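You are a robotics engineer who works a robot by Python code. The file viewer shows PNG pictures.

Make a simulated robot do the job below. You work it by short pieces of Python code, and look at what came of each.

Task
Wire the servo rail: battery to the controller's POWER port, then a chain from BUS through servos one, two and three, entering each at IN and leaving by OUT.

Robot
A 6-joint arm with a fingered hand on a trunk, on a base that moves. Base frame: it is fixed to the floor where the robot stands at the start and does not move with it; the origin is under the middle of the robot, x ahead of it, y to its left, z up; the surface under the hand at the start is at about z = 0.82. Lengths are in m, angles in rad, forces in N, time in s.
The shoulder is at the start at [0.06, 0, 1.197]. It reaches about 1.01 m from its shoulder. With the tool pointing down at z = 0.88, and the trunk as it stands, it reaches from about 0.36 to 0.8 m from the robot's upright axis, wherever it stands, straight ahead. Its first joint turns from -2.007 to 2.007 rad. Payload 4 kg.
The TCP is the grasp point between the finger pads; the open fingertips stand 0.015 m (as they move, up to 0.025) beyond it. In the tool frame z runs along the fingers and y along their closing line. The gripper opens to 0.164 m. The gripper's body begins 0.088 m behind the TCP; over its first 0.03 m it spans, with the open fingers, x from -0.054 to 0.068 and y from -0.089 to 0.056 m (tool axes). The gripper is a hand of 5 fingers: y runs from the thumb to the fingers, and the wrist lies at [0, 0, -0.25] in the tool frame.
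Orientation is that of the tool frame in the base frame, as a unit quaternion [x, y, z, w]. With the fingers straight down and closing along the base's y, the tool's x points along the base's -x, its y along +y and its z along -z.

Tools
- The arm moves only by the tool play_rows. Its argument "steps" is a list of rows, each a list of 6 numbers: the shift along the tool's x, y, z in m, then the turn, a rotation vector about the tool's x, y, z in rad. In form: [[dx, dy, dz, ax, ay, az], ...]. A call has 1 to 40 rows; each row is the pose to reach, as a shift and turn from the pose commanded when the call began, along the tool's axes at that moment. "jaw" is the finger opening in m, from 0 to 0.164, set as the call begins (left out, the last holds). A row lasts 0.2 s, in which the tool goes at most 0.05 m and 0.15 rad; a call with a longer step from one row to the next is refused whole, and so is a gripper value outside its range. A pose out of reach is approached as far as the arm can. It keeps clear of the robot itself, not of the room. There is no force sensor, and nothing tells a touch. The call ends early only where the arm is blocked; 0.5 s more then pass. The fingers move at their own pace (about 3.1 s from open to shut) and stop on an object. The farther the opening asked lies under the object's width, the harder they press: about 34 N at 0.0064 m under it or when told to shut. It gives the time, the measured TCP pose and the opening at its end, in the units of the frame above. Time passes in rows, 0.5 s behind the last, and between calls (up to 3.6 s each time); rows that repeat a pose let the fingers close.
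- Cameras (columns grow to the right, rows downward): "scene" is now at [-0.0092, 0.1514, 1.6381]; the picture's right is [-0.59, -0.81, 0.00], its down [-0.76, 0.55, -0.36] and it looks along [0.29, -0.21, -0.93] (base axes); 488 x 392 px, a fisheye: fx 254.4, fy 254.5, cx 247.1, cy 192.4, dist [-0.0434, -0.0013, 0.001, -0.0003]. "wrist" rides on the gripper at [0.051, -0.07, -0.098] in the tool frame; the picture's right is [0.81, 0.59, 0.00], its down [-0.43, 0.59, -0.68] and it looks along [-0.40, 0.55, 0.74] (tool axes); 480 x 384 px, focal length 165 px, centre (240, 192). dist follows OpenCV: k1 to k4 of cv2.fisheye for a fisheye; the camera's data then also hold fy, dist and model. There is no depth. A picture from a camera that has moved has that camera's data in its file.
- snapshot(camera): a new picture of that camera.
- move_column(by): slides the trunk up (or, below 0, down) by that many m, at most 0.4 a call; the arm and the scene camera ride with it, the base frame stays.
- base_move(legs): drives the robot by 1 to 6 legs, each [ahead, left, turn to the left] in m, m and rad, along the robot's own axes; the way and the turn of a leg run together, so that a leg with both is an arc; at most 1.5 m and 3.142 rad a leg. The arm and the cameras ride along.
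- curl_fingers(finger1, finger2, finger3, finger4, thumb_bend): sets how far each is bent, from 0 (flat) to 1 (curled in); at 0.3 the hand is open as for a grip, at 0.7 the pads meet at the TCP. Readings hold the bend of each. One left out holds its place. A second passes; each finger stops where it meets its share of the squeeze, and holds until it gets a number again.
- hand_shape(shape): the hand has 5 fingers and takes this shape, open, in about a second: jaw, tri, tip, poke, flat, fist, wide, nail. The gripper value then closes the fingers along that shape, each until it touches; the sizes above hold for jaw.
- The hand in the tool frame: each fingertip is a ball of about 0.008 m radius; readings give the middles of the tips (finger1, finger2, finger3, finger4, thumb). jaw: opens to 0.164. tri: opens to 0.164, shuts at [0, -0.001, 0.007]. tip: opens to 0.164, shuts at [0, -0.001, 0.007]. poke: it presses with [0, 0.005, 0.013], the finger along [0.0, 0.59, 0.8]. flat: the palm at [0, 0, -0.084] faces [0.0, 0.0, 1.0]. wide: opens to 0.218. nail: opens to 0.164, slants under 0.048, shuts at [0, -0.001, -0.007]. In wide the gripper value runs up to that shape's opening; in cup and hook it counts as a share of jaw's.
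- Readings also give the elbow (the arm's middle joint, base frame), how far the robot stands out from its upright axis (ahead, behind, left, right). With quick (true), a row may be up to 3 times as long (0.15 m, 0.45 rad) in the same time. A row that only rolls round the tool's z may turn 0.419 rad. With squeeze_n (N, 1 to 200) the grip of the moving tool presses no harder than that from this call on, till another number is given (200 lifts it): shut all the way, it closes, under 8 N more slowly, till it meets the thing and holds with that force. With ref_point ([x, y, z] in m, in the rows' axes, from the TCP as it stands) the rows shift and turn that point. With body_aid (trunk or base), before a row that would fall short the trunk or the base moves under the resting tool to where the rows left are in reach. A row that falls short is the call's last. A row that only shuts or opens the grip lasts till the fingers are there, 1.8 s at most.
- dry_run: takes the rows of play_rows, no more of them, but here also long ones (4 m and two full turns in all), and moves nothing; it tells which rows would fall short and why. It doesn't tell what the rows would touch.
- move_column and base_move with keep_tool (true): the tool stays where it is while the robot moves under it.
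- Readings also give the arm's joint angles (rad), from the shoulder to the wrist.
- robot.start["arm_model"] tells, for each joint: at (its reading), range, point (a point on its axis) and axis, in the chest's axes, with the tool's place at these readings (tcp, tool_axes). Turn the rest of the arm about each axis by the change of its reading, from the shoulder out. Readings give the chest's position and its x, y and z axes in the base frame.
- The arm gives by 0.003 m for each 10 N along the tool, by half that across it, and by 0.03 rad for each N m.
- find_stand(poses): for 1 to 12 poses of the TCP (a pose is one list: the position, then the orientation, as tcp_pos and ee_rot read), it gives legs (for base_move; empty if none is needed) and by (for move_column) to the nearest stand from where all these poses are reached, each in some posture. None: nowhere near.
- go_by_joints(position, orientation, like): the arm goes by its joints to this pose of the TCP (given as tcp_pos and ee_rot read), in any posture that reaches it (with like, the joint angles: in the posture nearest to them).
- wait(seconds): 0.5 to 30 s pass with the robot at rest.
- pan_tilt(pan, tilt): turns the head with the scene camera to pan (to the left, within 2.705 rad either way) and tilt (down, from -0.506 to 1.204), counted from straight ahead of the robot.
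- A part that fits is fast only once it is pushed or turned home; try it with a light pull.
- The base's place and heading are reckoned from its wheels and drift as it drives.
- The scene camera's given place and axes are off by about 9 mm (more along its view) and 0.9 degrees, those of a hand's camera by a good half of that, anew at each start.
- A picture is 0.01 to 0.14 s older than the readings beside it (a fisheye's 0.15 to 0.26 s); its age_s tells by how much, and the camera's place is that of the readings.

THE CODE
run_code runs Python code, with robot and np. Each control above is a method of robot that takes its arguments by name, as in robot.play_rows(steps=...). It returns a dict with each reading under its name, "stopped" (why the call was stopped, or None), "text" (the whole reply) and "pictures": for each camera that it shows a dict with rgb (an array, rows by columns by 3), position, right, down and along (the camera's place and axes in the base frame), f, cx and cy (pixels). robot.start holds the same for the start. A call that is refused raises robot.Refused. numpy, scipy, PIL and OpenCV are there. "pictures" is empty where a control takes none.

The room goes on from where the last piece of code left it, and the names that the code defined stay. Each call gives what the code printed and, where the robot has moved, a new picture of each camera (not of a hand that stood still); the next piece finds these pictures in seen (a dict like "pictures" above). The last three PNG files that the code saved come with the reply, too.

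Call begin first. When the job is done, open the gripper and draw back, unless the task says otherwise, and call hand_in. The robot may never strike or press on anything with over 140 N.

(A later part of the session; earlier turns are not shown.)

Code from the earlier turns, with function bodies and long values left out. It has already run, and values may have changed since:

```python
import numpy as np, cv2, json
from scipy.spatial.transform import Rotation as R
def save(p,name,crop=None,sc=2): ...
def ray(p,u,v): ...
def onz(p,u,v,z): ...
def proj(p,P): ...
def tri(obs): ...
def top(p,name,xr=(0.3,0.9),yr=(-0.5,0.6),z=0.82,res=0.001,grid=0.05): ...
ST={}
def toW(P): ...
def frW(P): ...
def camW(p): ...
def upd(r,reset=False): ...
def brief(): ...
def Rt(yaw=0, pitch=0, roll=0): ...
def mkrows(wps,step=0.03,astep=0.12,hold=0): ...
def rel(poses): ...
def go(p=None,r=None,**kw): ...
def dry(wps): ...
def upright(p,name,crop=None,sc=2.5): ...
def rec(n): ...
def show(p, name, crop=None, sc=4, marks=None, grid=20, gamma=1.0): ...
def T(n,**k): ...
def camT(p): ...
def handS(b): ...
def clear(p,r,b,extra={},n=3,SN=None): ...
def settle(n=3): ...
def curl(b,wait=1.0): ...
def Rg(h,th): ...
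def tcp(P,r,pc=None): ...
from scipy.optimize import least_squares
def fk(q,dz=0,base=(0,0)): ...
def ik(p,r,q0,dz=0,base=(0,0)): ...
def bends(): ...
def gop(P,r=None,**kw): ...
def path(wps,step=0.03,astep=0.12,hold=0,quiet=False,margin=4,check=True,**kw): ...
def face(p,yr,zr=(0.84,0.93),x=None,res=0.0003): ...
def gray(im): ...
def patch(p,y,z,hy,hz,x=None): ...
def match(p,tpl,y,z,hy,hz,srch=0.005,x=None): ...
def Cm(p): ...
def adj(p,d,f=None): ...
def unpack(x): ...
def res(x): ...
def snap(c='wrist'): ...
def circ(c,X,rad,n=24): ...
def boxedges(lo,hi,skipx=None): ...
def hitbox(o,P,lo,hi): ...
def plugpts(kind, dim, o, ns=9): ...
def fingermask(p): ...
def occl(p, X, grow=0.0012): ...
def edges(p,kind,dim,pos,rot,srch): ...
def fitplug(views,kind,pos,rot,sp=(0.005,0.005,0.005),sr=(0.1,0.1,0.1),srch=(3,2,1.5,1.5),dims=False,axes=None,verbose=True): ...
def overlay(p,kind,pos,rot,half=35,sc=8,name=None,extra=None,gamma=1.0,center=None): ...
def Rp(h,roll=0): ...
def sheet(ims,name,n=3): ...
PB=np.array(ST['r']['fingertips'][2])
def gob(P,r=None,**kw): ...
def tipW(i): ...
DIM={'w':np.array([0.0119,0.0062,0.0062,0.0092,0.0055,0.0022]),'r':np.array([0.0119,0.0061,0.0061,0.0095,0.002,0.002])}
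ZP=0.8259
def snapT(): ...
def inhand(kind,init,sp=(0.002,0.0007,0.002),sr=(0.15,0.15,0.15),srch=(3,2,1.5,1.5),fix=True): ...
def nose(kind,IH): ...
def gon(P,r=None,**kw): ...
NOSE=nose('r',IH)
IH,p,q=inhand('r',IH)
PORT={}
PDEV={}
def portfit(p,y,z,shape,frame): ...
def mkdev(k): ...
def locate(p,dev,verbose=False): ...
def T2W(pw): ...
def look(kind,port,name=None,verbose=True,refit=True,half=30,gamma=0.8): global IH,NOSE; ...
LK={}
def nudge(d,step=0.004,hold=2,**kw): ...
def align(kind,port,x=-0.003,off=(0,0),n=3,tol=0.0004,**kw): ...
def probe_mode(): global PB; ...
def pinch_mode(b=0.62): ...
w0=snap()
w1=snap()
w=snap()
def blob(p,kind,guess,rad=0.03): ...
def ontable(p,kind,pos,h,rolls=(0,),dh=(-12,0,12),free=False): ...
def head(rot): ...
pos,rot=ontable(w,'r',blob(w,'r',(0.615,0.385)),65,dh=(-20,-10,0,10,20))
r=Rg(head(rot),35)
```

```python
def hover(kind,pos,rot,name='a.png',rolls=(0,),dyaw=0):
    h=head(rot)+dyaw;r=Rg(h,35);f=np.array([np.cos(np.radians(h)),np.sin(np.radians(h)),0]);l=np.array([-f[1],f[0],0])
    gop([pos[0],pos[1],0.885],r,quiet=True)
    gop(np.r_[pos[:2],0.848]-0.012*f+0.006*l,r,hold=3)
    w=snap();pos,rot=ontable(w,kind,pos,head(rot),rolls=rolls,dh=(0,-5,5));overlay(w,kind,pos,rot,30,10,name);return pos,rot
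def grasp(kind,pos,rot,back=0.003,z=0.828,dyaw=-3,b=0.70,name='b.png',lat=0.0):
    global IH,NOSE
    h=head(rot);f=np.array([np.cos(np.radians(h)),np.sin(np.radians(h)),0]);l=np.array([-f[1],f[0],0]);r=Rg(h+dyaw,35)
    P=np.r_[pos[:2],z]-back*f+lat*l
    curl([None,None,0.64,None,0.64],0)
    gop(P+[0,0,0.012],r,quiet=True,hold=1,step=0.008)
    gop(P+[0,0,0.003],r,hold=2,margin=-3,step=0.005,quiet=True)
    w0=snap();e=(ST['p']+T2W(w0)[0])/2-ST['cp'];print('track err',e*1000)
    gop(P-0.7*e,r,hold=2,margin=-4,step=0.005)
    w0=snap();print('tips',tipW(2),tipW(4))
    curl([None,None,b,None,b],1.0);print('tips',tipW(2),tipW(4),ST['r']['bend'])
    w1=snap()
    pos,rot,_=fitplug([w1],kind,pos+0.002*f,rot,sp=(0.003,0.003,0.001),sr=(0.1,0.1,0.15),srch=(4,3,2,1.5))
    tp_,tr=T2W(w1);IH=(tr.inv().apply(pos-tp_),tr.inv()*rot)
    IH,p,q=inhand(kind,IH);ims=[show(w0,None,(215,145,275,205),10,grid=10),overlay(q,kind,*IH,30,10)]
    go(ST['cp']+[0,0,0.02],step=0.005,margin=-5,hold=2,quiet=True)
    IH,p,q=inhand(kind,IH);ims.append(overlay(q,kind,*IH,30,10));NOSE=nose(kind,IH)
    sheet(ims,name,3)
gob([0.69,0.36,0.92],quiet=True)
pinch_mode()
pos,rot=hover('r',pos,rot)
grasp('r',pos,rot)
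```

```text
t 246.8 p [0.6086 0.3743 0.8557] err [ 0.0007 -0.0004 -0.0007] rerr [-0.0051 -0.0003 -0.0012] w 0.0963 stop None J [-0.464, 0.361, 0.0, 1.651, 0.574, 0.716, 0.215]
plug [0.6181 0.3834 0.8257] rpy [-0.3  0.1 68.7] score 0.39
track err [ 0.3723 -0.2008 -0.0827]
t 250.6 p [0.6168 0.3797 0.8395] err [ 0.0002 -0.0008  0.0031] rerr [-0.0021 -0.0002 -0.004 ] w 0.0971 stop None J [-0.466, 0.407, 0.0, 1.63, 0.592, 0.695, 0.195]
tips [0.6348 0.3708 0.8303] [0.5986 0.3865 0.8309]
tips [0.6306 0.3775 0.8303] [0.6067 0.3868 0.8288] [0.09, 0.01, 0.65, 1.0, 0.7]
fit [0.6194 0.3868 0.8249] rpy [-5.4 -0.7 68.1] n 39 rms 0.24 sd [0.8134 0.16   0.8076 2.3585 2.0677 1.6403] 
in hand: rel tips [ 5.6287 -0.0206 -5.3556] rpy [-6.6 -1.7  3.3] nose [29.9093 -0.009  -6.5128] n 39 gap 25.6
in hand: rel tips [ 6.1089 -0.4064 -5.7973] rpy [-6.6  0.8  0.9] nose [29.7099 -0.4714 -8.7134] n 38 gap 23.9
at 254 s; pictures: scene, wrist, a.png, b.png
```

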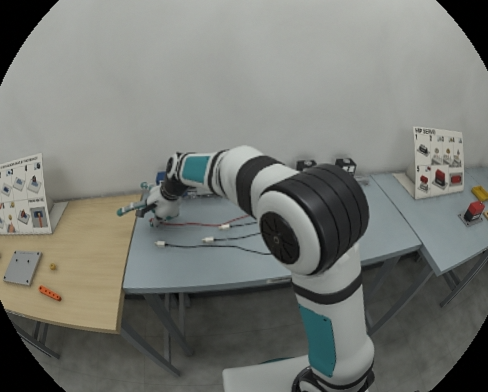

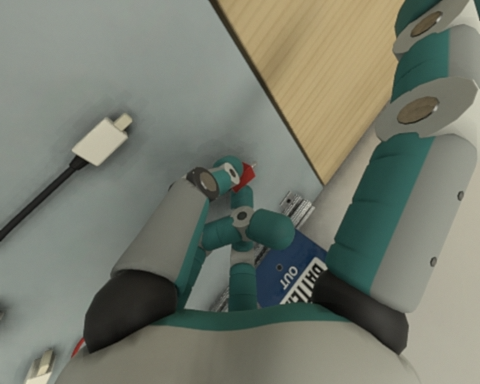

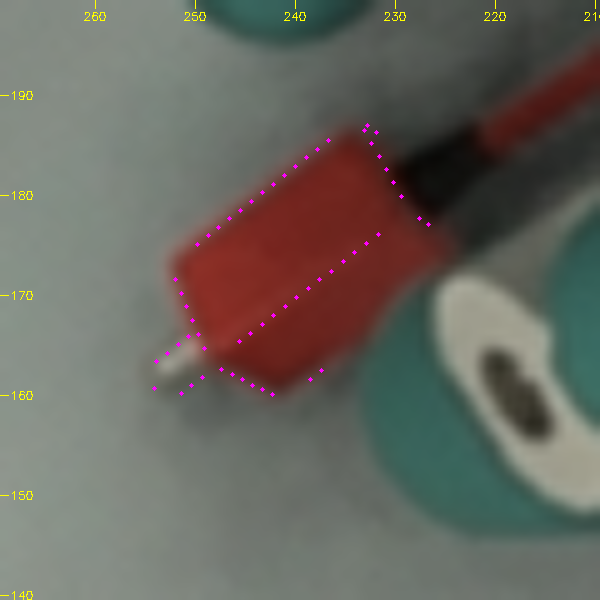

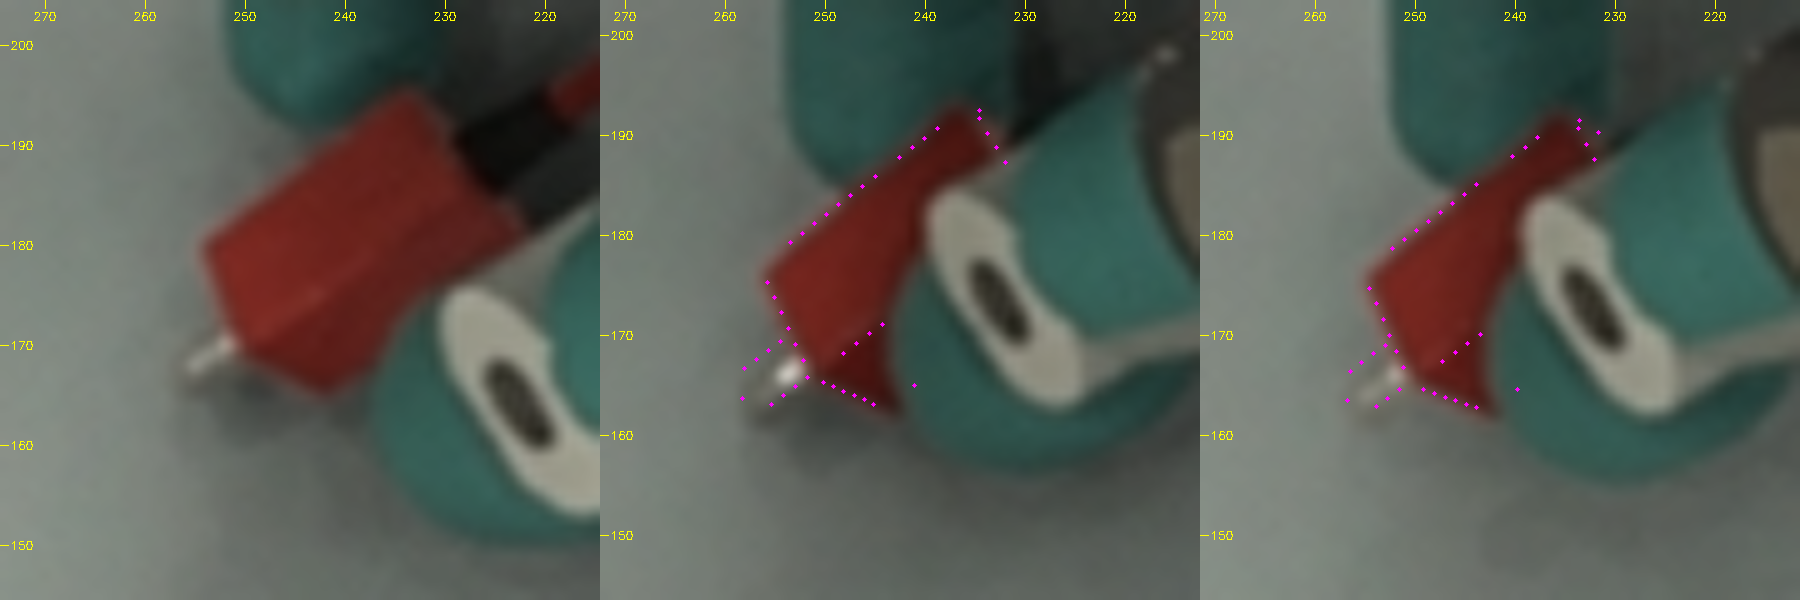

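```python
gop([0.63,0.36,0.872],Rg(45,35),step=0.012,astep=0.08,quiet=True)
gon([0.70,0.3274,0.8687],Rg(-7,35),step=0.012,astep=0.08,hold=3)
G=Rg(0,35);ims=[]
for y0 in (2,8,12):
    I2,p,q=inhand('r',(IH[0],G.inv()*R.from_euler('xyz',[0,0,y0],degrees=True)),sr=(0.1,0.03,0.15));ims.append(overlay(q,'r',*I2,20,15,center=(246,175),gamma=0.8))
ims.append(show(q,None,(226,155,266,195),15,grid=10,gamma=0.8))
sheet(ims,'a.png',2)
```

```text
t 258.4 p [0.671  0.3313 0.8849] err [ 0.0007 -0.0002 -0.0009] rerr [-0.0061 -0.0018  0.0009] w 0.0988 stop None J [-0.641, 0.443, 0.0, 1.461, -0.56, 0.853, 2.311]
in hand: rel tips [ 5.4797  0.2206 -4.9008] rpy [ 1.5 -0.1  5.7] nose [28.9785  1.962  -7.4713] n 36 gap 23.9
in hand: rel tips [ 5.4232  0.3104 -4.7995] rpy [ 1.5 -0.4  6.1] nose [28.9091  2.1722 -7.2482] n 37 gap 23.9
in hand: rel tips [ 5.5035  0.2211 -4.9095] rpy [ 2.1 -0.3  6. ] nose [28.9906  2.0728 -7.3863] n 36 gap 23.9
at 258 s; pictures: scene, wrist, a.png
```

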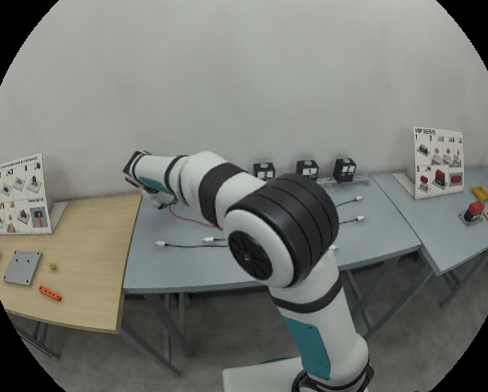

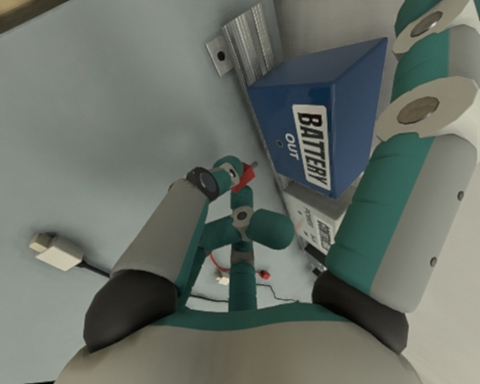

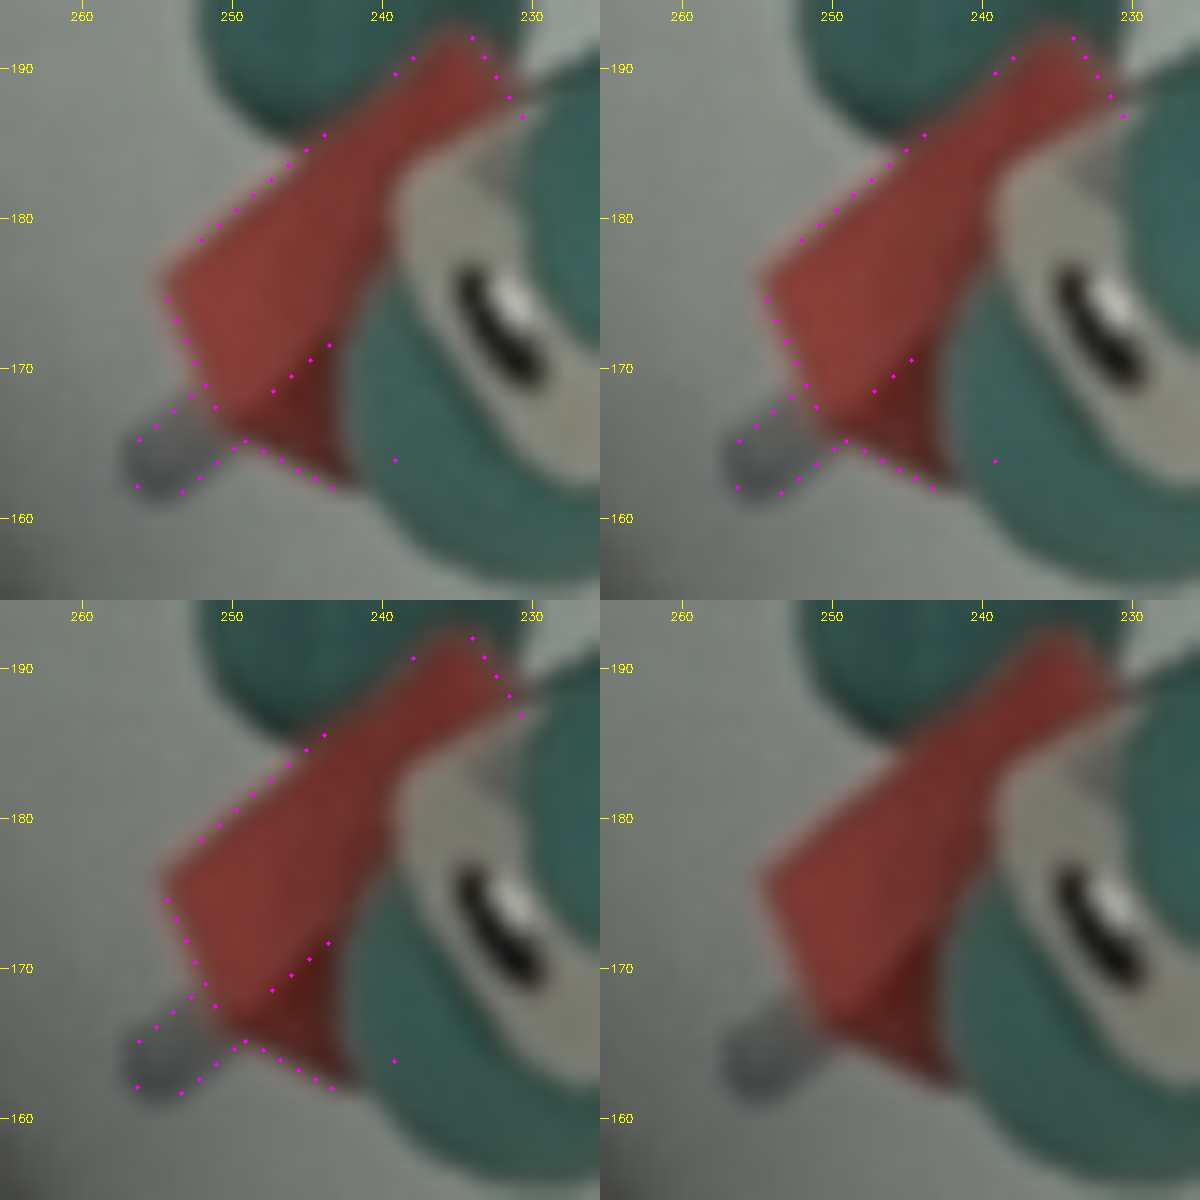

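```python
DIM['r'][4:]=0.0023
IH=I2;NOSE=nose('r',IH)
gon([0.715,0.3274,0.8687],Rg(-6,35),step=0.006,hold=2,quiet=True)
look('r','BAT');align('r','BAT',n=2)
ims=[]
e=LK['e'];nudge([0.002,-0.6*e[1],-0.6*e[2]]);look('r','BAT',verbose=False);ims.append(LK['im'])
for i in range(3):
    nudge([0.002,0,0]);look('r','BAT',verbose=False);ims.append(LK['im'])
sheet(ims,'a.png',2);brief()
```

```text
in hand: rel tips [ 5.4694  0.2669 -4.9266] rpy [ 2.5 -0.7  5.9] nose [28.9596  2.0758 -7.2573] n 35 gap 23.9
loc [0.94, 0.93, 0.97, 0.97, 0.85] shift [-0.2974 -0.4229  0.0265] res 1.0
  nose-port mm [-15.33  -0.42  -1.75] plug rpy [ 2.3 -0.7 -0.2] | tool vs cmd [-2.3 -0.3 -1.9] tips [ -8.   10.4  10.5  -0.4 -12.3  10.3]
in hand: rel tips [ 5.7477  0.2355 -4.9551] rpy [2.5 0.9 4.9] nose [29.2723  1.6727 -7.8919] n 36 gap 23.9
  nose-port mm [-2.68 -0.71  0.01] plug rpy [ 2.4  0.9 -1.1] | tool vs cmd [-2.2 -0.6 -1.2] tips [ -8.   10.4  10.5  -0.4 -12.3  10.3]
in hand: rel tips [ 5.6295  0.1855 -4.9104] rpy [2.7 0.9 4.9] nose [29.1554  1.606  -7.854 ] n 36 gap 23.9
  nose-port mm [-2.75 -0.75  0.2 ] plug rpy [ 2.6  0.9 -1.2] | tool vs cmd [-1.9 -1.3 -1.1] tips [ -8.   10.4  10.5  -0.4 -12.3  10.3]
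in hand: rel tips [ 5.6106  0.178  -4.8785] rpy [2.6 0.9 4.9] nose [29.1352  1.6152 -7.8191] n 36 gap 23.9
  nose-port mm [-0.59  0.16  0.36] plug rpy [ 2.5  0.9 -1.1] | tool vs cmd [-1.7 -0.9 -0.8] tips [ -8.   10.4  10.5  -0.4 -12.3  10.3]
in hand: rel tips [ 4.8787 -0.2821 -4.7215] rpy [ 2.9 -0.4  4.4] nose [28.2392  1.3135 -6.9269] n 34 gap 23.2
  nose-port mm [0.4  0.56 0.8 ] plug rpy [ 2.8 -0.4 -1.7] | tool vs cmd [-1.8 -0.3 -1.2] tips [ -7.8   9.7   9.9  -0.4 -12.3  10.3]
in hand: rel tips [ 4.7021 -0.0939 -4.3871] rpy [3.8 0.3 4.7] nose [27.7664  1.6795 -7.3132] n 35 gap 23.1
  nose-port mm [1.23 0.76 1.27] plug rpy [ 3.7  0.3 -1.3] | tool vs cmd [-2.5 -0.5 -0.4] tips [ -8.7   9.3  10.3  -0.4 -12.3  10.3]
in hand: rel tips [ 4.131   0.0524 -4.5446] rpy [4.5 0.1 4. ] nose [27.2147  1.5748 -7.3863] n 34 gap 23.1
  nose-port mm [2.31 0.66 1.13] plug rpy [ 4.4  0.1 -2. ] | tool vs cmd [-2.9 -0.6 -0.5] tips [ -8.7   9.3  10.3  -0.4 -12.3  10.3]
t 264.1 p [0.7038 0.3285 0.8848] err [-0.0019 -0.0015 -0.0013] rerr [-0.0019  0.0023 -0.0027] w 0.0989 stop None J [-0.602, 0.518, 0.0, 1.344, -0.515, 0.86, 2.224]
at 264 s; pictures: scene, wrist, a.png
```

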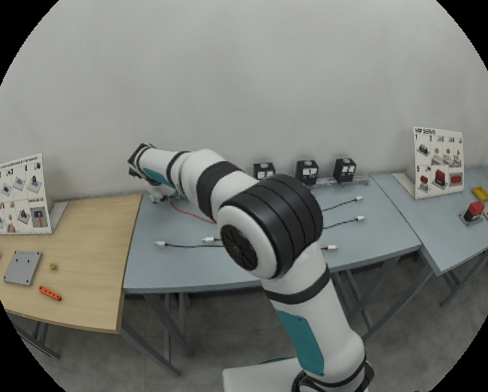

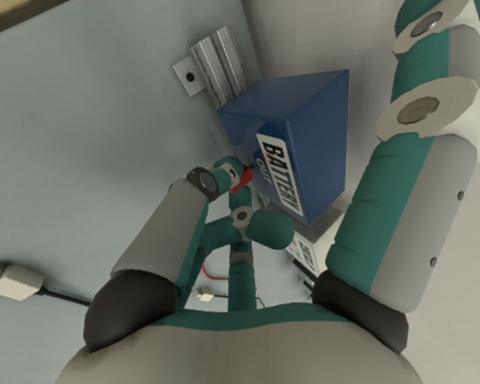

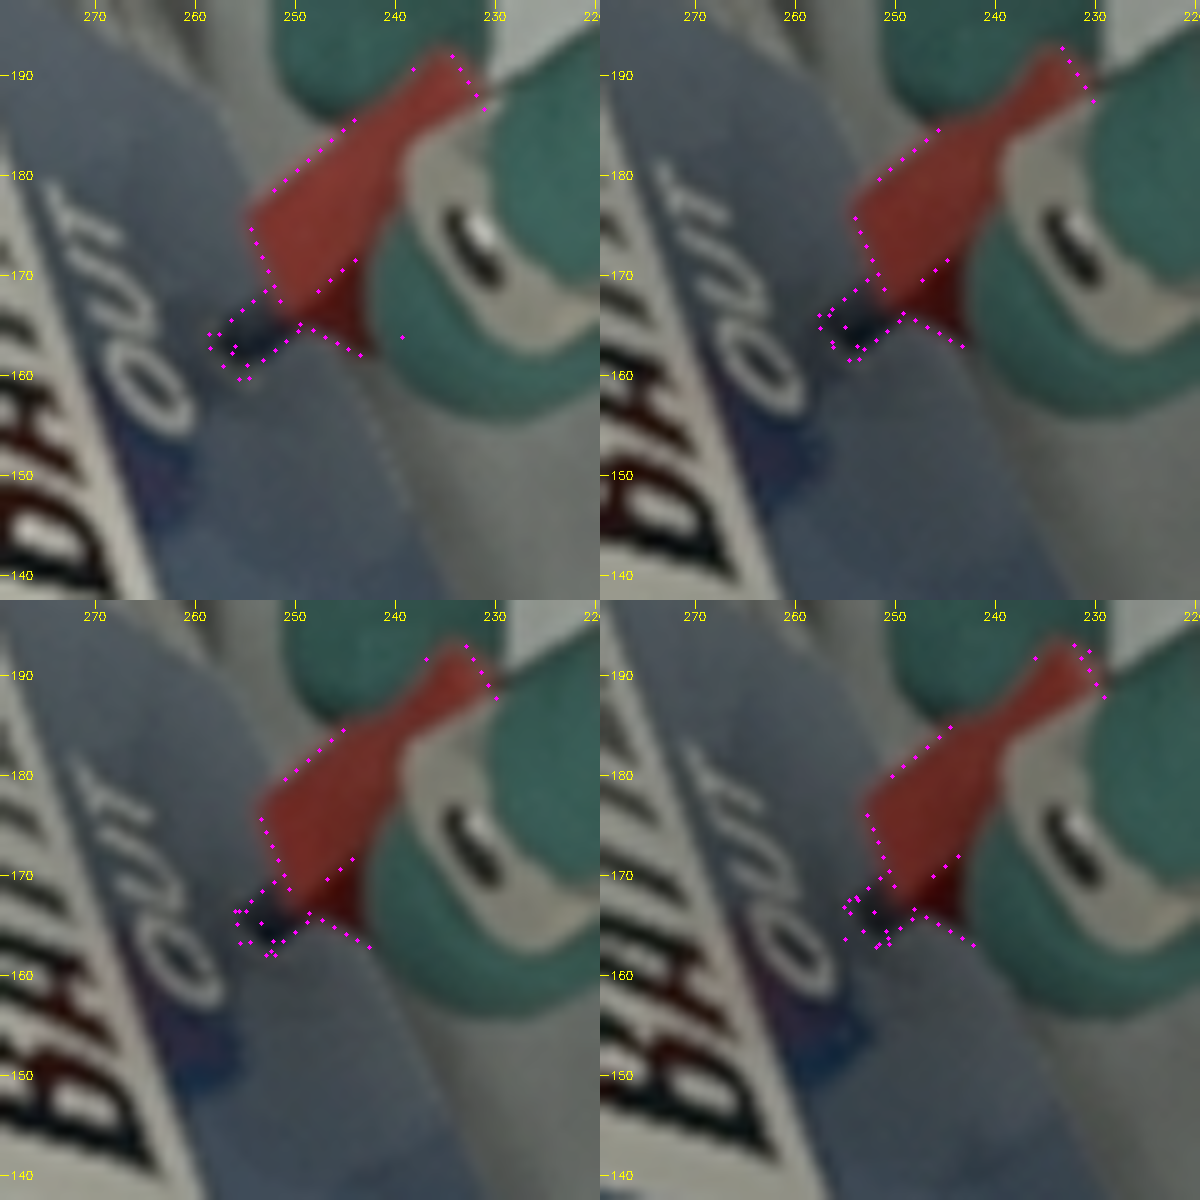

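```python
ims=[]
for i in range(4):
    nudge([-0.002,0,0]);look('r','BAT',verbose=False);ims.append(LK['im'])
sheet(ims,'a.png',2);brief()
```

```text
in hand: rel tips [ 4.906   0.0567 -5.0039] rpy [4.1 0.6 6. ] nose [28.0709  2.1863 -7.4552] n 35 gap 23.4
  nose-port mm [2.25 0.33 0.66] plug rpy [ 4.   0.6 -0.1] | tool vs cmd [-1.9 -1.4 -0.9] tips [ -7.9   9.8   9.5  -0.4 -12.3  10.3]
in hand: rel tips [ 4.9794 -0.046  -4.8996] rpy [3.9 0.9 6.7] nose [28.1136  2.3482 -7.4613] n 36 gap 23.4
  nose-port mm [1.16 0.78 1.09] plug rpy [3.8 1.  0.6] | tool vs cmd [-1.  -1.1 -0.4] tips [ -7.9   9.8   9.5  -0.4 -12.3  10.3]
in hand: rel tips [ 5.0348 -0.1555 -4.7683] rpy [ 3.3 -0.1  4.8] nose [28.2421  1.5366 -6.9674] n 34 gap 23.4
  nose-port mm [-1.77  0.48  0.79] plug rpy [ 3.2 -0.1 -1.3] | tool vs cmd [-2.  -0.6 -1.2] tips [ -7.9   9.8   9.5  -0.4 -12.3  10.3]
in hand: rel tips [ 5.0031 -0.0316 -4.7989] rpy [3.1 0.1 4.2] nose [28.2288  1.4249 -7.0745] n 35 gap 23.4
  nose-port mm [-3.63  0.22  0.86] plug rpy [ 3.   0.2 -1.9] | tool vs cmd [-1.8 -0.8 -1.1] tips [ -7.9   9.8   9.5  -0.4 -12.3  10.3]
t 266.9 p [0.698  0.329  0.8862] err [ 0.0003 -0.001   0.0001] rerr [-0.0031  0.0008 -0.0056] w 0.0989 stop None J [-0.609, 0.499, 0.0, 1.374, -0.525, 0.853, 2.241]
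at 267 s; pictures: scene, wrist, a.png
```

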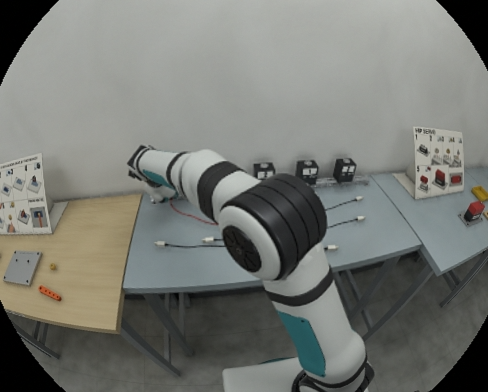

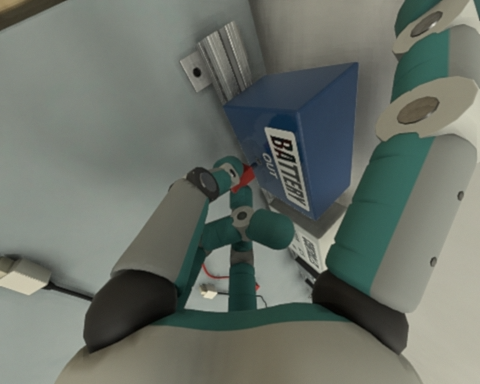

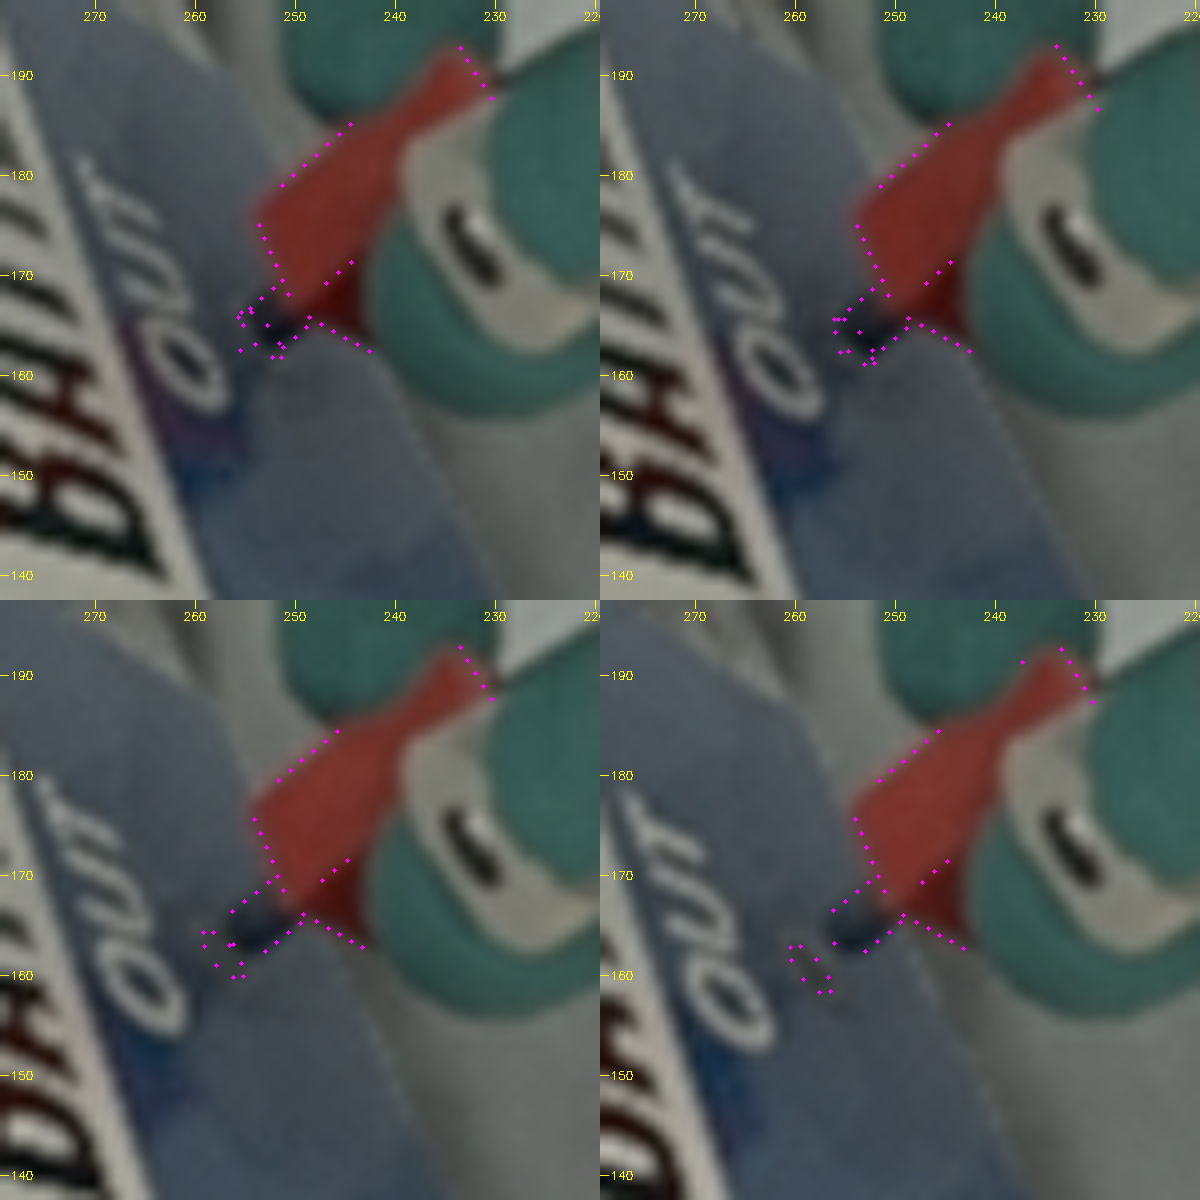

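```python
ims=[]
nudge([0.0035,-0.0001,-0.0004]);look('r','BAT',verbose=False)
for i in range(4):
    nudge([0.002,-0.0001,-0.0004]);look('r','BAT',verbose=False);ims.append(LK['im'])
sheet(ims,'a.png',2);brief()
```

```text
in hand: rel tips [ 5.1155  0.0181 -4.7043] rpy [ 3.3 -0.6  4.1] nose [28.3417  1.4509 -6.6966] n 36 gap 23.4
  nose-port mm [0.07 0.01 0.17] plug rpy [ 3.2 -0.6 -1.9] | tool vs cmd [-1.7 -0.9 -1.7] tips [ -7.9   9.8   9.5  -0.4 -12.3  10.3]
in hand: rel tips [ 4.6854 -0.0273 -4.9674] rpy [ 3.9 -0.5  5.1] nose [27.7851  1.9391 -6.9413] n 35 gap 23.1
  nose-port mm [0.8  0.56 0.83] plug rpy [ 3.8 -0.5 -0.8] | tool vs cmd [-2.5 -0.8 -0.4] tips [ -7.9   9.5   9.3  -0.4 -12.3  10.3]
in hand: rel tips [ 4.5123 -0.1922 -4.8298] rpy [ 4.  -1.9  4.8] nose [27.6134  1.6341 -6.2933] n 35 gap 23.1
  nose-port mm [1.93 0.4  0.46] plug rpy [ 3.9 -1.8 -1.2] | tool vs cmd [-3.1 -0.5 -1. ] tips [ -7.9   9.5   9.3  -0.4 -12.3  10.3]
in hand: rel tips [ 3.8896  0.0854 -4.6265] rpy [ 4.7 -1.7  3.3] nose [26.9592  1.2575 -6.6261] n 35 gap 23.3
  nose-port mm [ 2.64 -0.35 -0.04] plug rpy [ 4.5 -1.5 -2.7] | tool vs cmd [-3.7 -0.9 -0.7] tips [ -8.6   9.5  10.   -0.4 -12.3  10.3]
in hand: rel tips [ 0.978   0.1332 -4.9594] rpy [ 5.9 -2.9  3.4] nose [24.2483  1.3226 -6.3774] n 29 gap 23.3
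  nose-port mm [ 3.61 -0.83 -0.55] plug rpy [ 5.7 -2.8 -2.7] | tool vs cmd [-2.1 -1.5 -1.2] tips [ -8.1   9.7  10.   -0.4 -12.3  10.3]
t 270.4 p [0.7096 0.329  0.8827] err [ 0.0004 -0.0005 -0.0014] rerr [-0.0016  0.0029 -0.0032] w 0.0989 stop None J [-0.597, 0.527, 0.0, 1.337, -0.513, 0.857, 2.218]
at 270 s; pictures: scene, wrist, a.png
```

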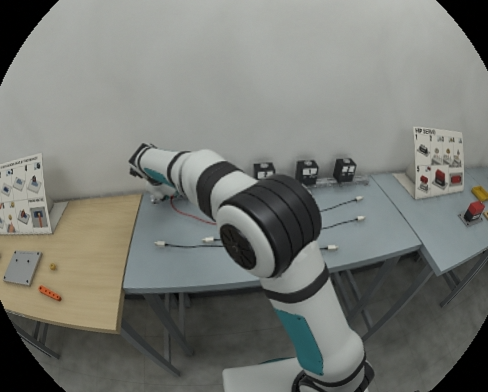

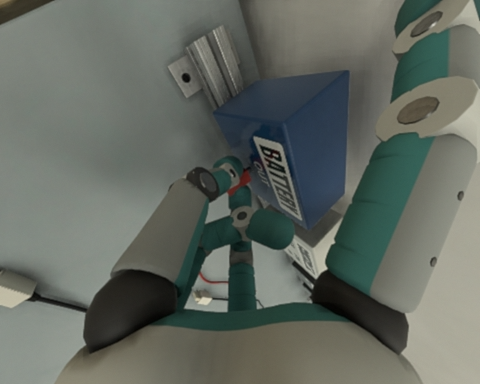

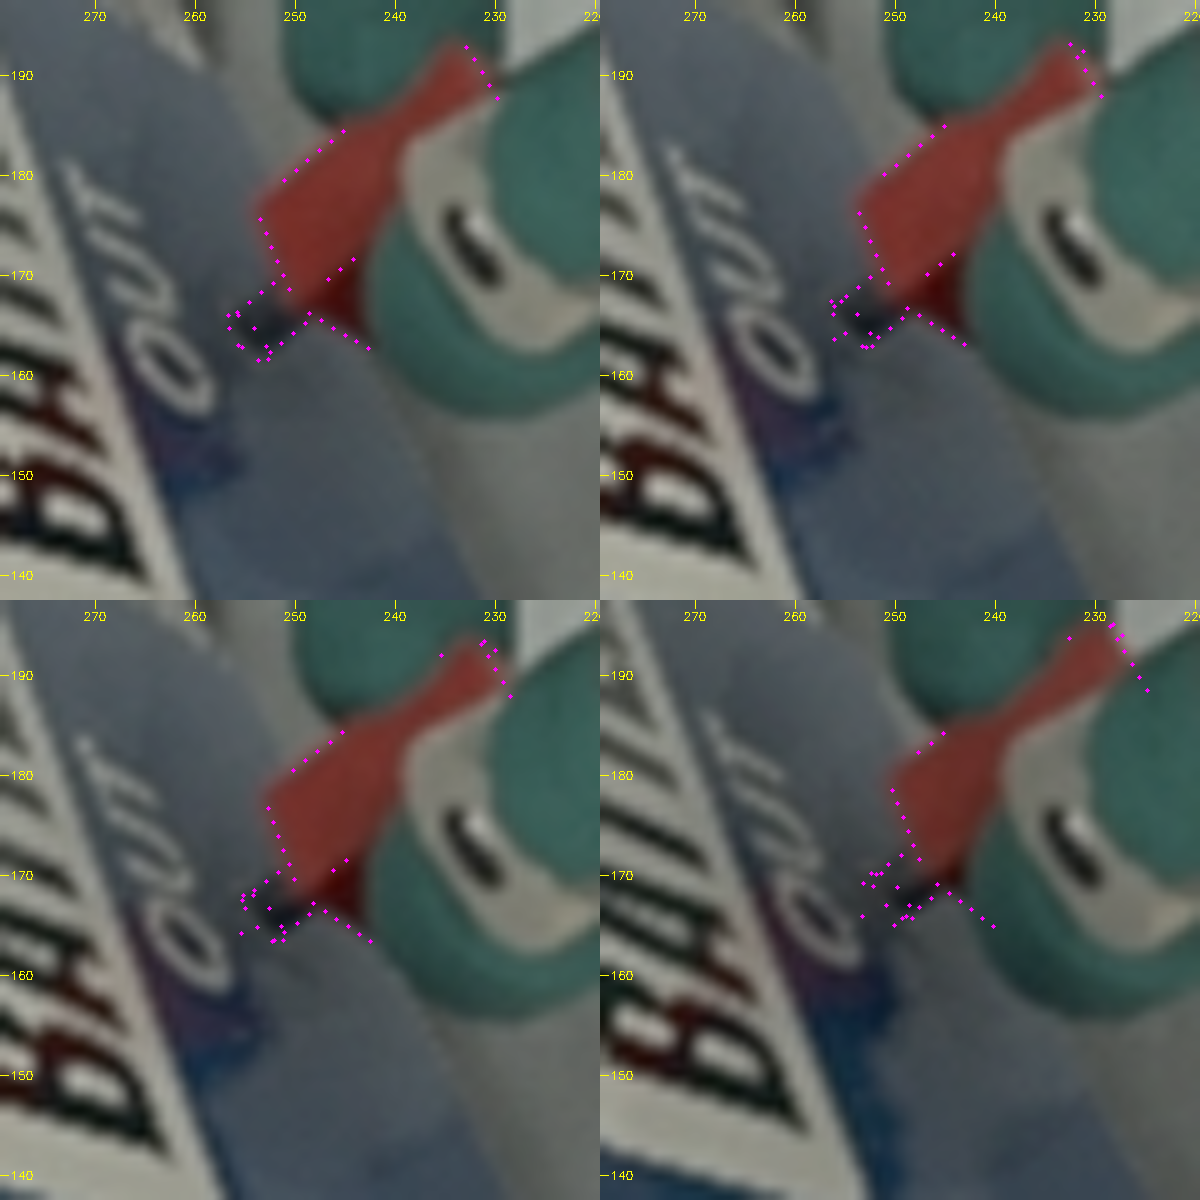

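```python
Ppos=LK['tp']+LK['tr'].apply(IH[0]);Prot=LK['tr']*IH[1]
def inport(kind,port,pos,rot,name=None,half=30,extra_views=[],sp=(0.003,0.001,0.0015),sr=(0.08,0.1,0.08),show_=True):
    p=snap();pw=locate(p,PDEV[port]);pw['tp'],pw['tR']=T2W(pw)
    pos,rot,inf=fitplug([pw]+extra_views,kind,pos,rot,sp=sp,sr=sr,srch=(3,2,1.5),verbose=False)
    e=pos+rot.apply([DIM[kind][0]+DIM[kind][3],0,0])-PORT[port]
    print('  in port: nose-port',(e*1000).round(2),'centre-port',((pos-PORT[port])*1000).round(2),'rpy',rot.as_euler('xyz',degrees=True).round(1),'n',inf['n'],'| tool vs cmd',((pw['tp']-ST['cp'])*1000).round(1))
    LK.update(pw=pw,im=overlay(pw,kind,pos,rot,half,int(300/half),name,gamma=0.8));return pos,rot
ims=[]
curl([None,None,0.645,None,0.645],0.5);print(ST['r']['fingertips'])
Ppos,Prot=inport('r','BAT',Ppos,Prot);ims.append(LK['im']);ims.append(show(LK['pw'],None,(210,145,270,205),10,gamma=0.8,grid=10))
sheet(ims,'a.png',2)
```

```text
[[0.1098, -0.0359, -0.0086], [0.0699, 0.0952, -0.0113], [-0.0118, 0.0161, 0.0067], [0.0198, 0.0074, -0.047], [-0.0003, -0.0204, 0.007]]
  in port: nose-port [ 3.97 -0.37 -0.25] centre-port [-17.31  -0.48  -2.49] rpy [ 1.6 -6.   0.3] n 60 | tool vs cmd [-1.8 -1.3 -0.7]
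at 272 s; pictures: scene, wrist, a.png
```

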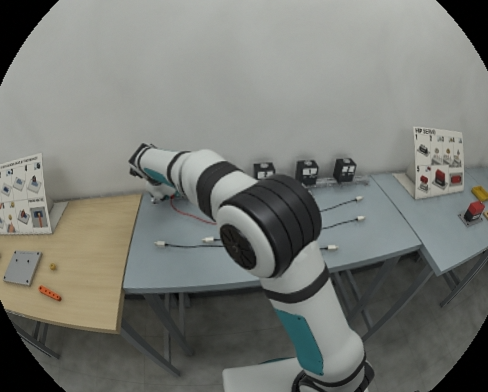

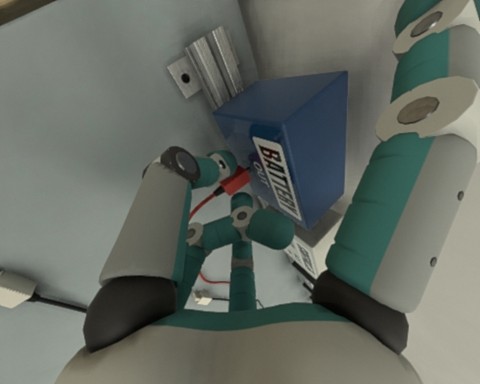

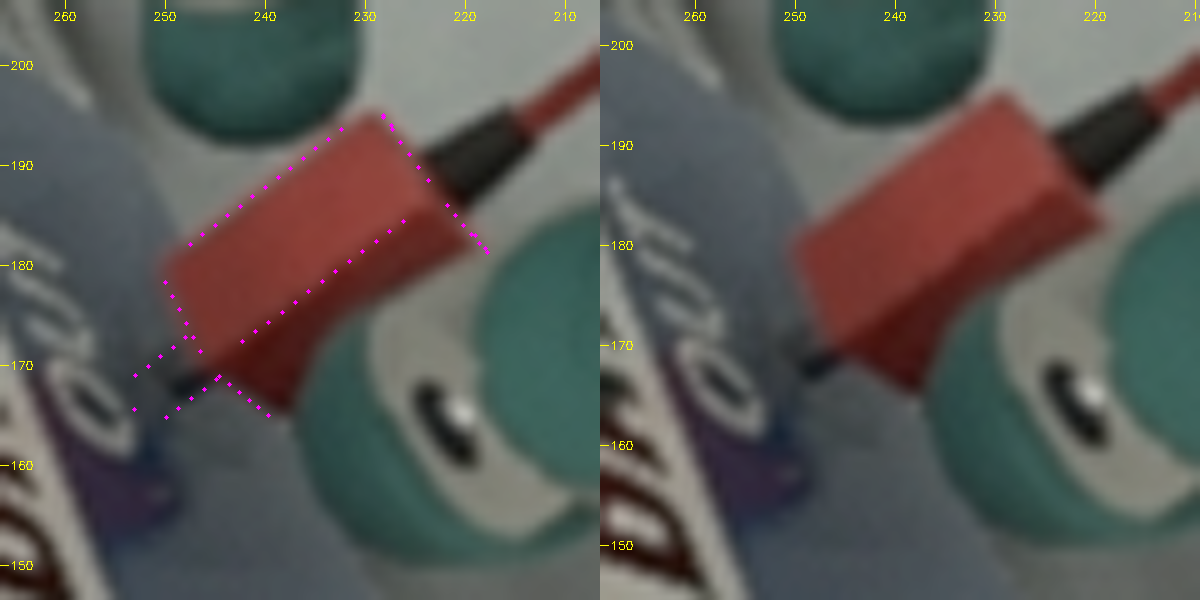

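```python
def toolerr(): return LK['pw']['tp']-ST['cp']
def behind(kind,port,pos,rot,gap=0.012,b=0.685,dz=0.0,h=0):
    rear=pos+rot.apply([-DIM[kind][0]-gap,0,0])+[0,0,dz];te=toolerr()
    gop(rear-te,Rg(h,35),step=0.004,hold=2,quiet=True,margin=0)
    pos,rot=inport(kind,port,pos,rot);ims=[LK['im']]
    curl([None,None,b,None,b],0.5)
    pos,rot=inport(kind,port,pos,rot);ims.append(LK['im'])
    t=ST['r']['fingertips'];pw=LK['pw'];print('tips rel port',[((pw['tp']+pw['tR'].apply(t[i])-PORT[port])*1000).round(1) for i in(2,4)])
    return pos,rot,ims
Ppos,Prot,ims=behind('r','BAT',Ppos,Prot)
for i in range(2):
    nudge([0.003,0,0.0006]);Ppos,Prot=inport('r','BAT',Ppos,Prot);ims.append(LK['im'])
sheet(ims,'a.png',2);brief()
```

```text
in port: nose-port [ 3.99 -0.23  0.47] centre-port [-17.32   0.59  -1.37] rpy [ 1.9 -4.9 -2.2] n 67 | tool vs cmd [-1.3  0.3 -0.3]
  in port: nose-port [ 3.73 -0.41  0.33] centre-port [-17.59   0.97  -0.9 ] rpy [ 1.2 -3.3 -3.7] n 66 | tool vs cmd [-1.3 -0.  -0.1]
tips rel port [array([-40.2, -11.4,  -3.4]), array([-40. ,  12.5,  -4.1])]
  in port: nose-port [3.03 0.18 0.81] centre-port [-18.3    1.61  -0.11] rpy [ 1.3 -2.5 -3.8] n 62 | tool vs cmd [-1.5 -0.4 -0.3]
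  in port: nose-port [ 2.91 -0.13  0.65] centre-port [-18.45   1.16   0.08] rpy [ 1.3 -1.5 -3.5] n 62 | tool vs cmd [-2.  -0.5 -0.5]
t 276.9 p [0.6947 0.3291 0.8741] err [0.0002 0.001  0.0001] rerr [ 0.0023 -0.0007 -0.0011] w 0.0983 stop None J [-0.588, 0.468, 0.0, 1.45, -0.482, 0.754, 2.126]
at 277 s; pictures: scene, wrist, a.png
```

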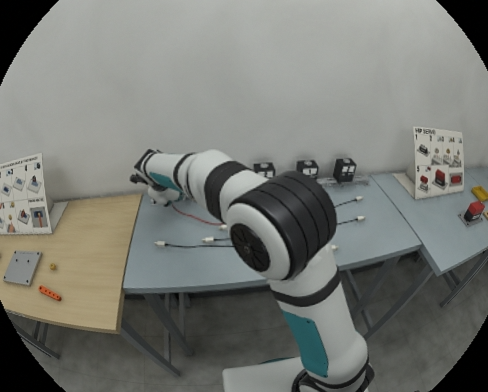

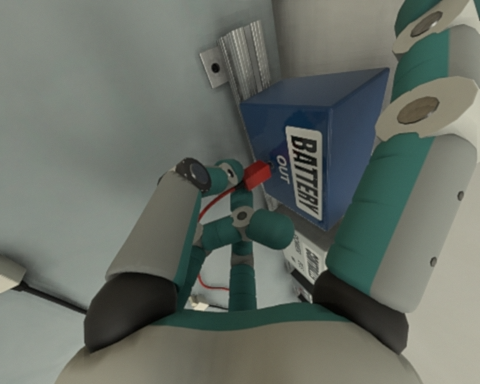

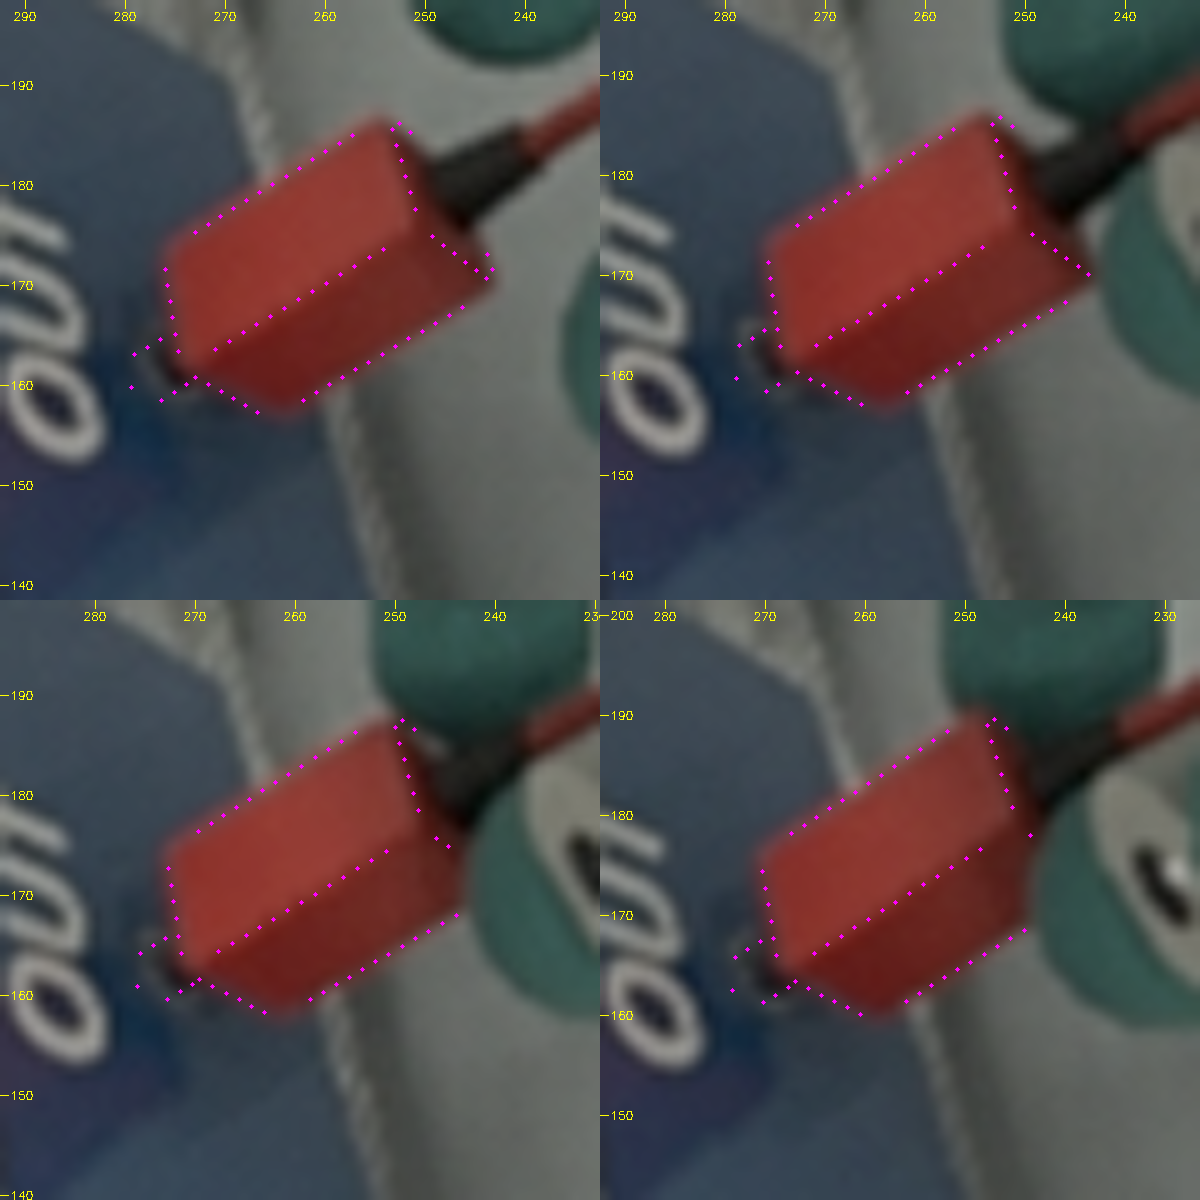

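```python
def fitplug(views,kind,pos,rot,sp=(0.005,0.005,0.005),sr=(0.1,0.1,0.1),srch=(3,2,1.5,1.5),axes=None,verbose=True,extra=None):
    pos0,rot0=np.array(pos,float),rot;dim=DIM[kind];x=np.zeros(6);A=np.eye(3) if axes is None else axes
    un=lambda x:(pos0+x[:3],rot0*R.from_rotvec(x[3:6]))
    for sr_ in srch:
        pos,rot=un(x);Es=[edges(p,kind,dim,pos,rot,sr_) for p in views]
        def f(x):
            pos,rot=un(x)
            e=np.concatenate([((proj(p,rot.apply(E['P'])+pos)-E['q'])*E['n']).sum(1)*E['w']/0.4 for p,E in zip(views,Es)]);e=np.sign(e)*np.sqrt(2*np.log1p(e*e/2))
            return np.r_[e,(A@x[:3])/sp,x[3:6]/sr,extra(pos,rot) if extra else []]
        so=least_squares(f,x,x_scale=np.r_[[0.001]*3,[0.05]*3]);x=so.x
    pos,rot=un(x);cov=np.linalg.inv(so.jac.T@so.jac);n=sum((E['w']>0.2).sum() for E in Es)
    if verbose: print('fit',pos,'rpy',rot.as_euler('xyz',degrees=True).round(1),'n',n)
    return pos,rot,dict(cov=cov,n=n,cost=so.cost)
def inport(kind,port,pos,rot,name=None,half=30,extra_views=[],srch=(3,2,1.5)):
    p=snap();pw=locate(p,PDEV[port]);pw['tp'],pw['tR']=T2W(pw);P=PORT[port]
    def ex(pos,rot):
        a=rot.apply([1,0,0]);m=pos+a*(P[0]+0.001-pos[0])/a[0];return np.r_[(m-P)[1:]/0.00025,a[1:]/0.07]
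    pos,rot,inf=fitplug([pw]+extra_views,kind,pos,rot,sp=(0.004,0.004,0.004),sr=(0.1,0.15,0.15),srch=srch,verbose=False,extra=ex)
    e=pos+rot.apply([DIM[kind][0]+DIM[kind][3],0,0])-P;t=ST['r']['fingertips']
    print('  in port: depth %.2f of %.1f'%(e[0]*1000,DIM[kind][3]*1000),'rpy',rot.as_euler('xyz',degrees=True).round(1),'n',inf['n'],'| tool vs cmd',((pw['tp']-ST['cp'])*1000).round(1),'tips',*[((pw['tp']+pw['tR'].apply(t[i])-P)*1000).round(1) for i in(2,4)])
    LK.update(pw=pw,depth=e[0],im=overlay(pw,kind,pos,rot,half,int(300/half),name,gamma=0.8));return pos,rot
nudge([-0.006,0,0]);Ppos,Prot=inport('r','BAT',Ppos,Prot)
curl([None,None,0.70,None,0.70],0.5);Ppos,Prot=inport('r','BAT',Ppos,Prot);ims=[LK['im']]
for i in range(3):
    nudge([0.003,0,0.0003]);Ppos,Prot=inport('r','BAT',Ppos,Prot);ims.append(LK['im'])
sheet(ims,'a.png',2);brief()
```

```text
in port: depth 3.42 of 9.5 rpy [ 1.3 -3.5 -2.8] n 67 | tool vs cmd [-1.2 -1.  -0.8] tips [-40.1 -11.3  -2.1] [-40.5  11.9  -2.9]
  in port: depth 3.46 of 9.5 rpy [ 1.9 -4.1 -1. ] n 67 | tool vs cmd [-2.1 -1.  -0.9] tips [-38.8  -8.7  -3.7] [-39.5   8.6  -2.7]
  in port: depth 3.83 of 9.5 rpy [ 3.1 -3.9 -2.3] n 65 | tool vs cmd [-4.  -0.2 -0.9] tips [-37.8  -7.9  -3.4] [-38.5   9.5  -2.4]
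  in port: depth 4.77 of 9.5 rpy [ 4.7 -3.4 -2.2] n 64 | tool vs cmd [-5.2 -0.6 -0.9] tips [-36.9  -7.8  -3.1] [-36.7   9.   -2. ]
  in port: depth 5.22 of 9.5 rpy [ 2.5 -1.4 -1.6] n 59 | tool vs cmd [-4.1 -0.3 -1.7] tips [-33.2  -8.6  -3.1] [-33.1   7.2  -2.9]
t 282.1 p [0.6957 0.3297 0.872 ] err [-0.0018  0.0016 -0.0029] rerr [-0.0008  0.0035  0.0019] w 0.0991 stop None J [-0.588, 0.475, 0.0, 1.442, -0.476, 0.759, 2.117]
at 282 s; pictures: scene, wrist, a.png
```

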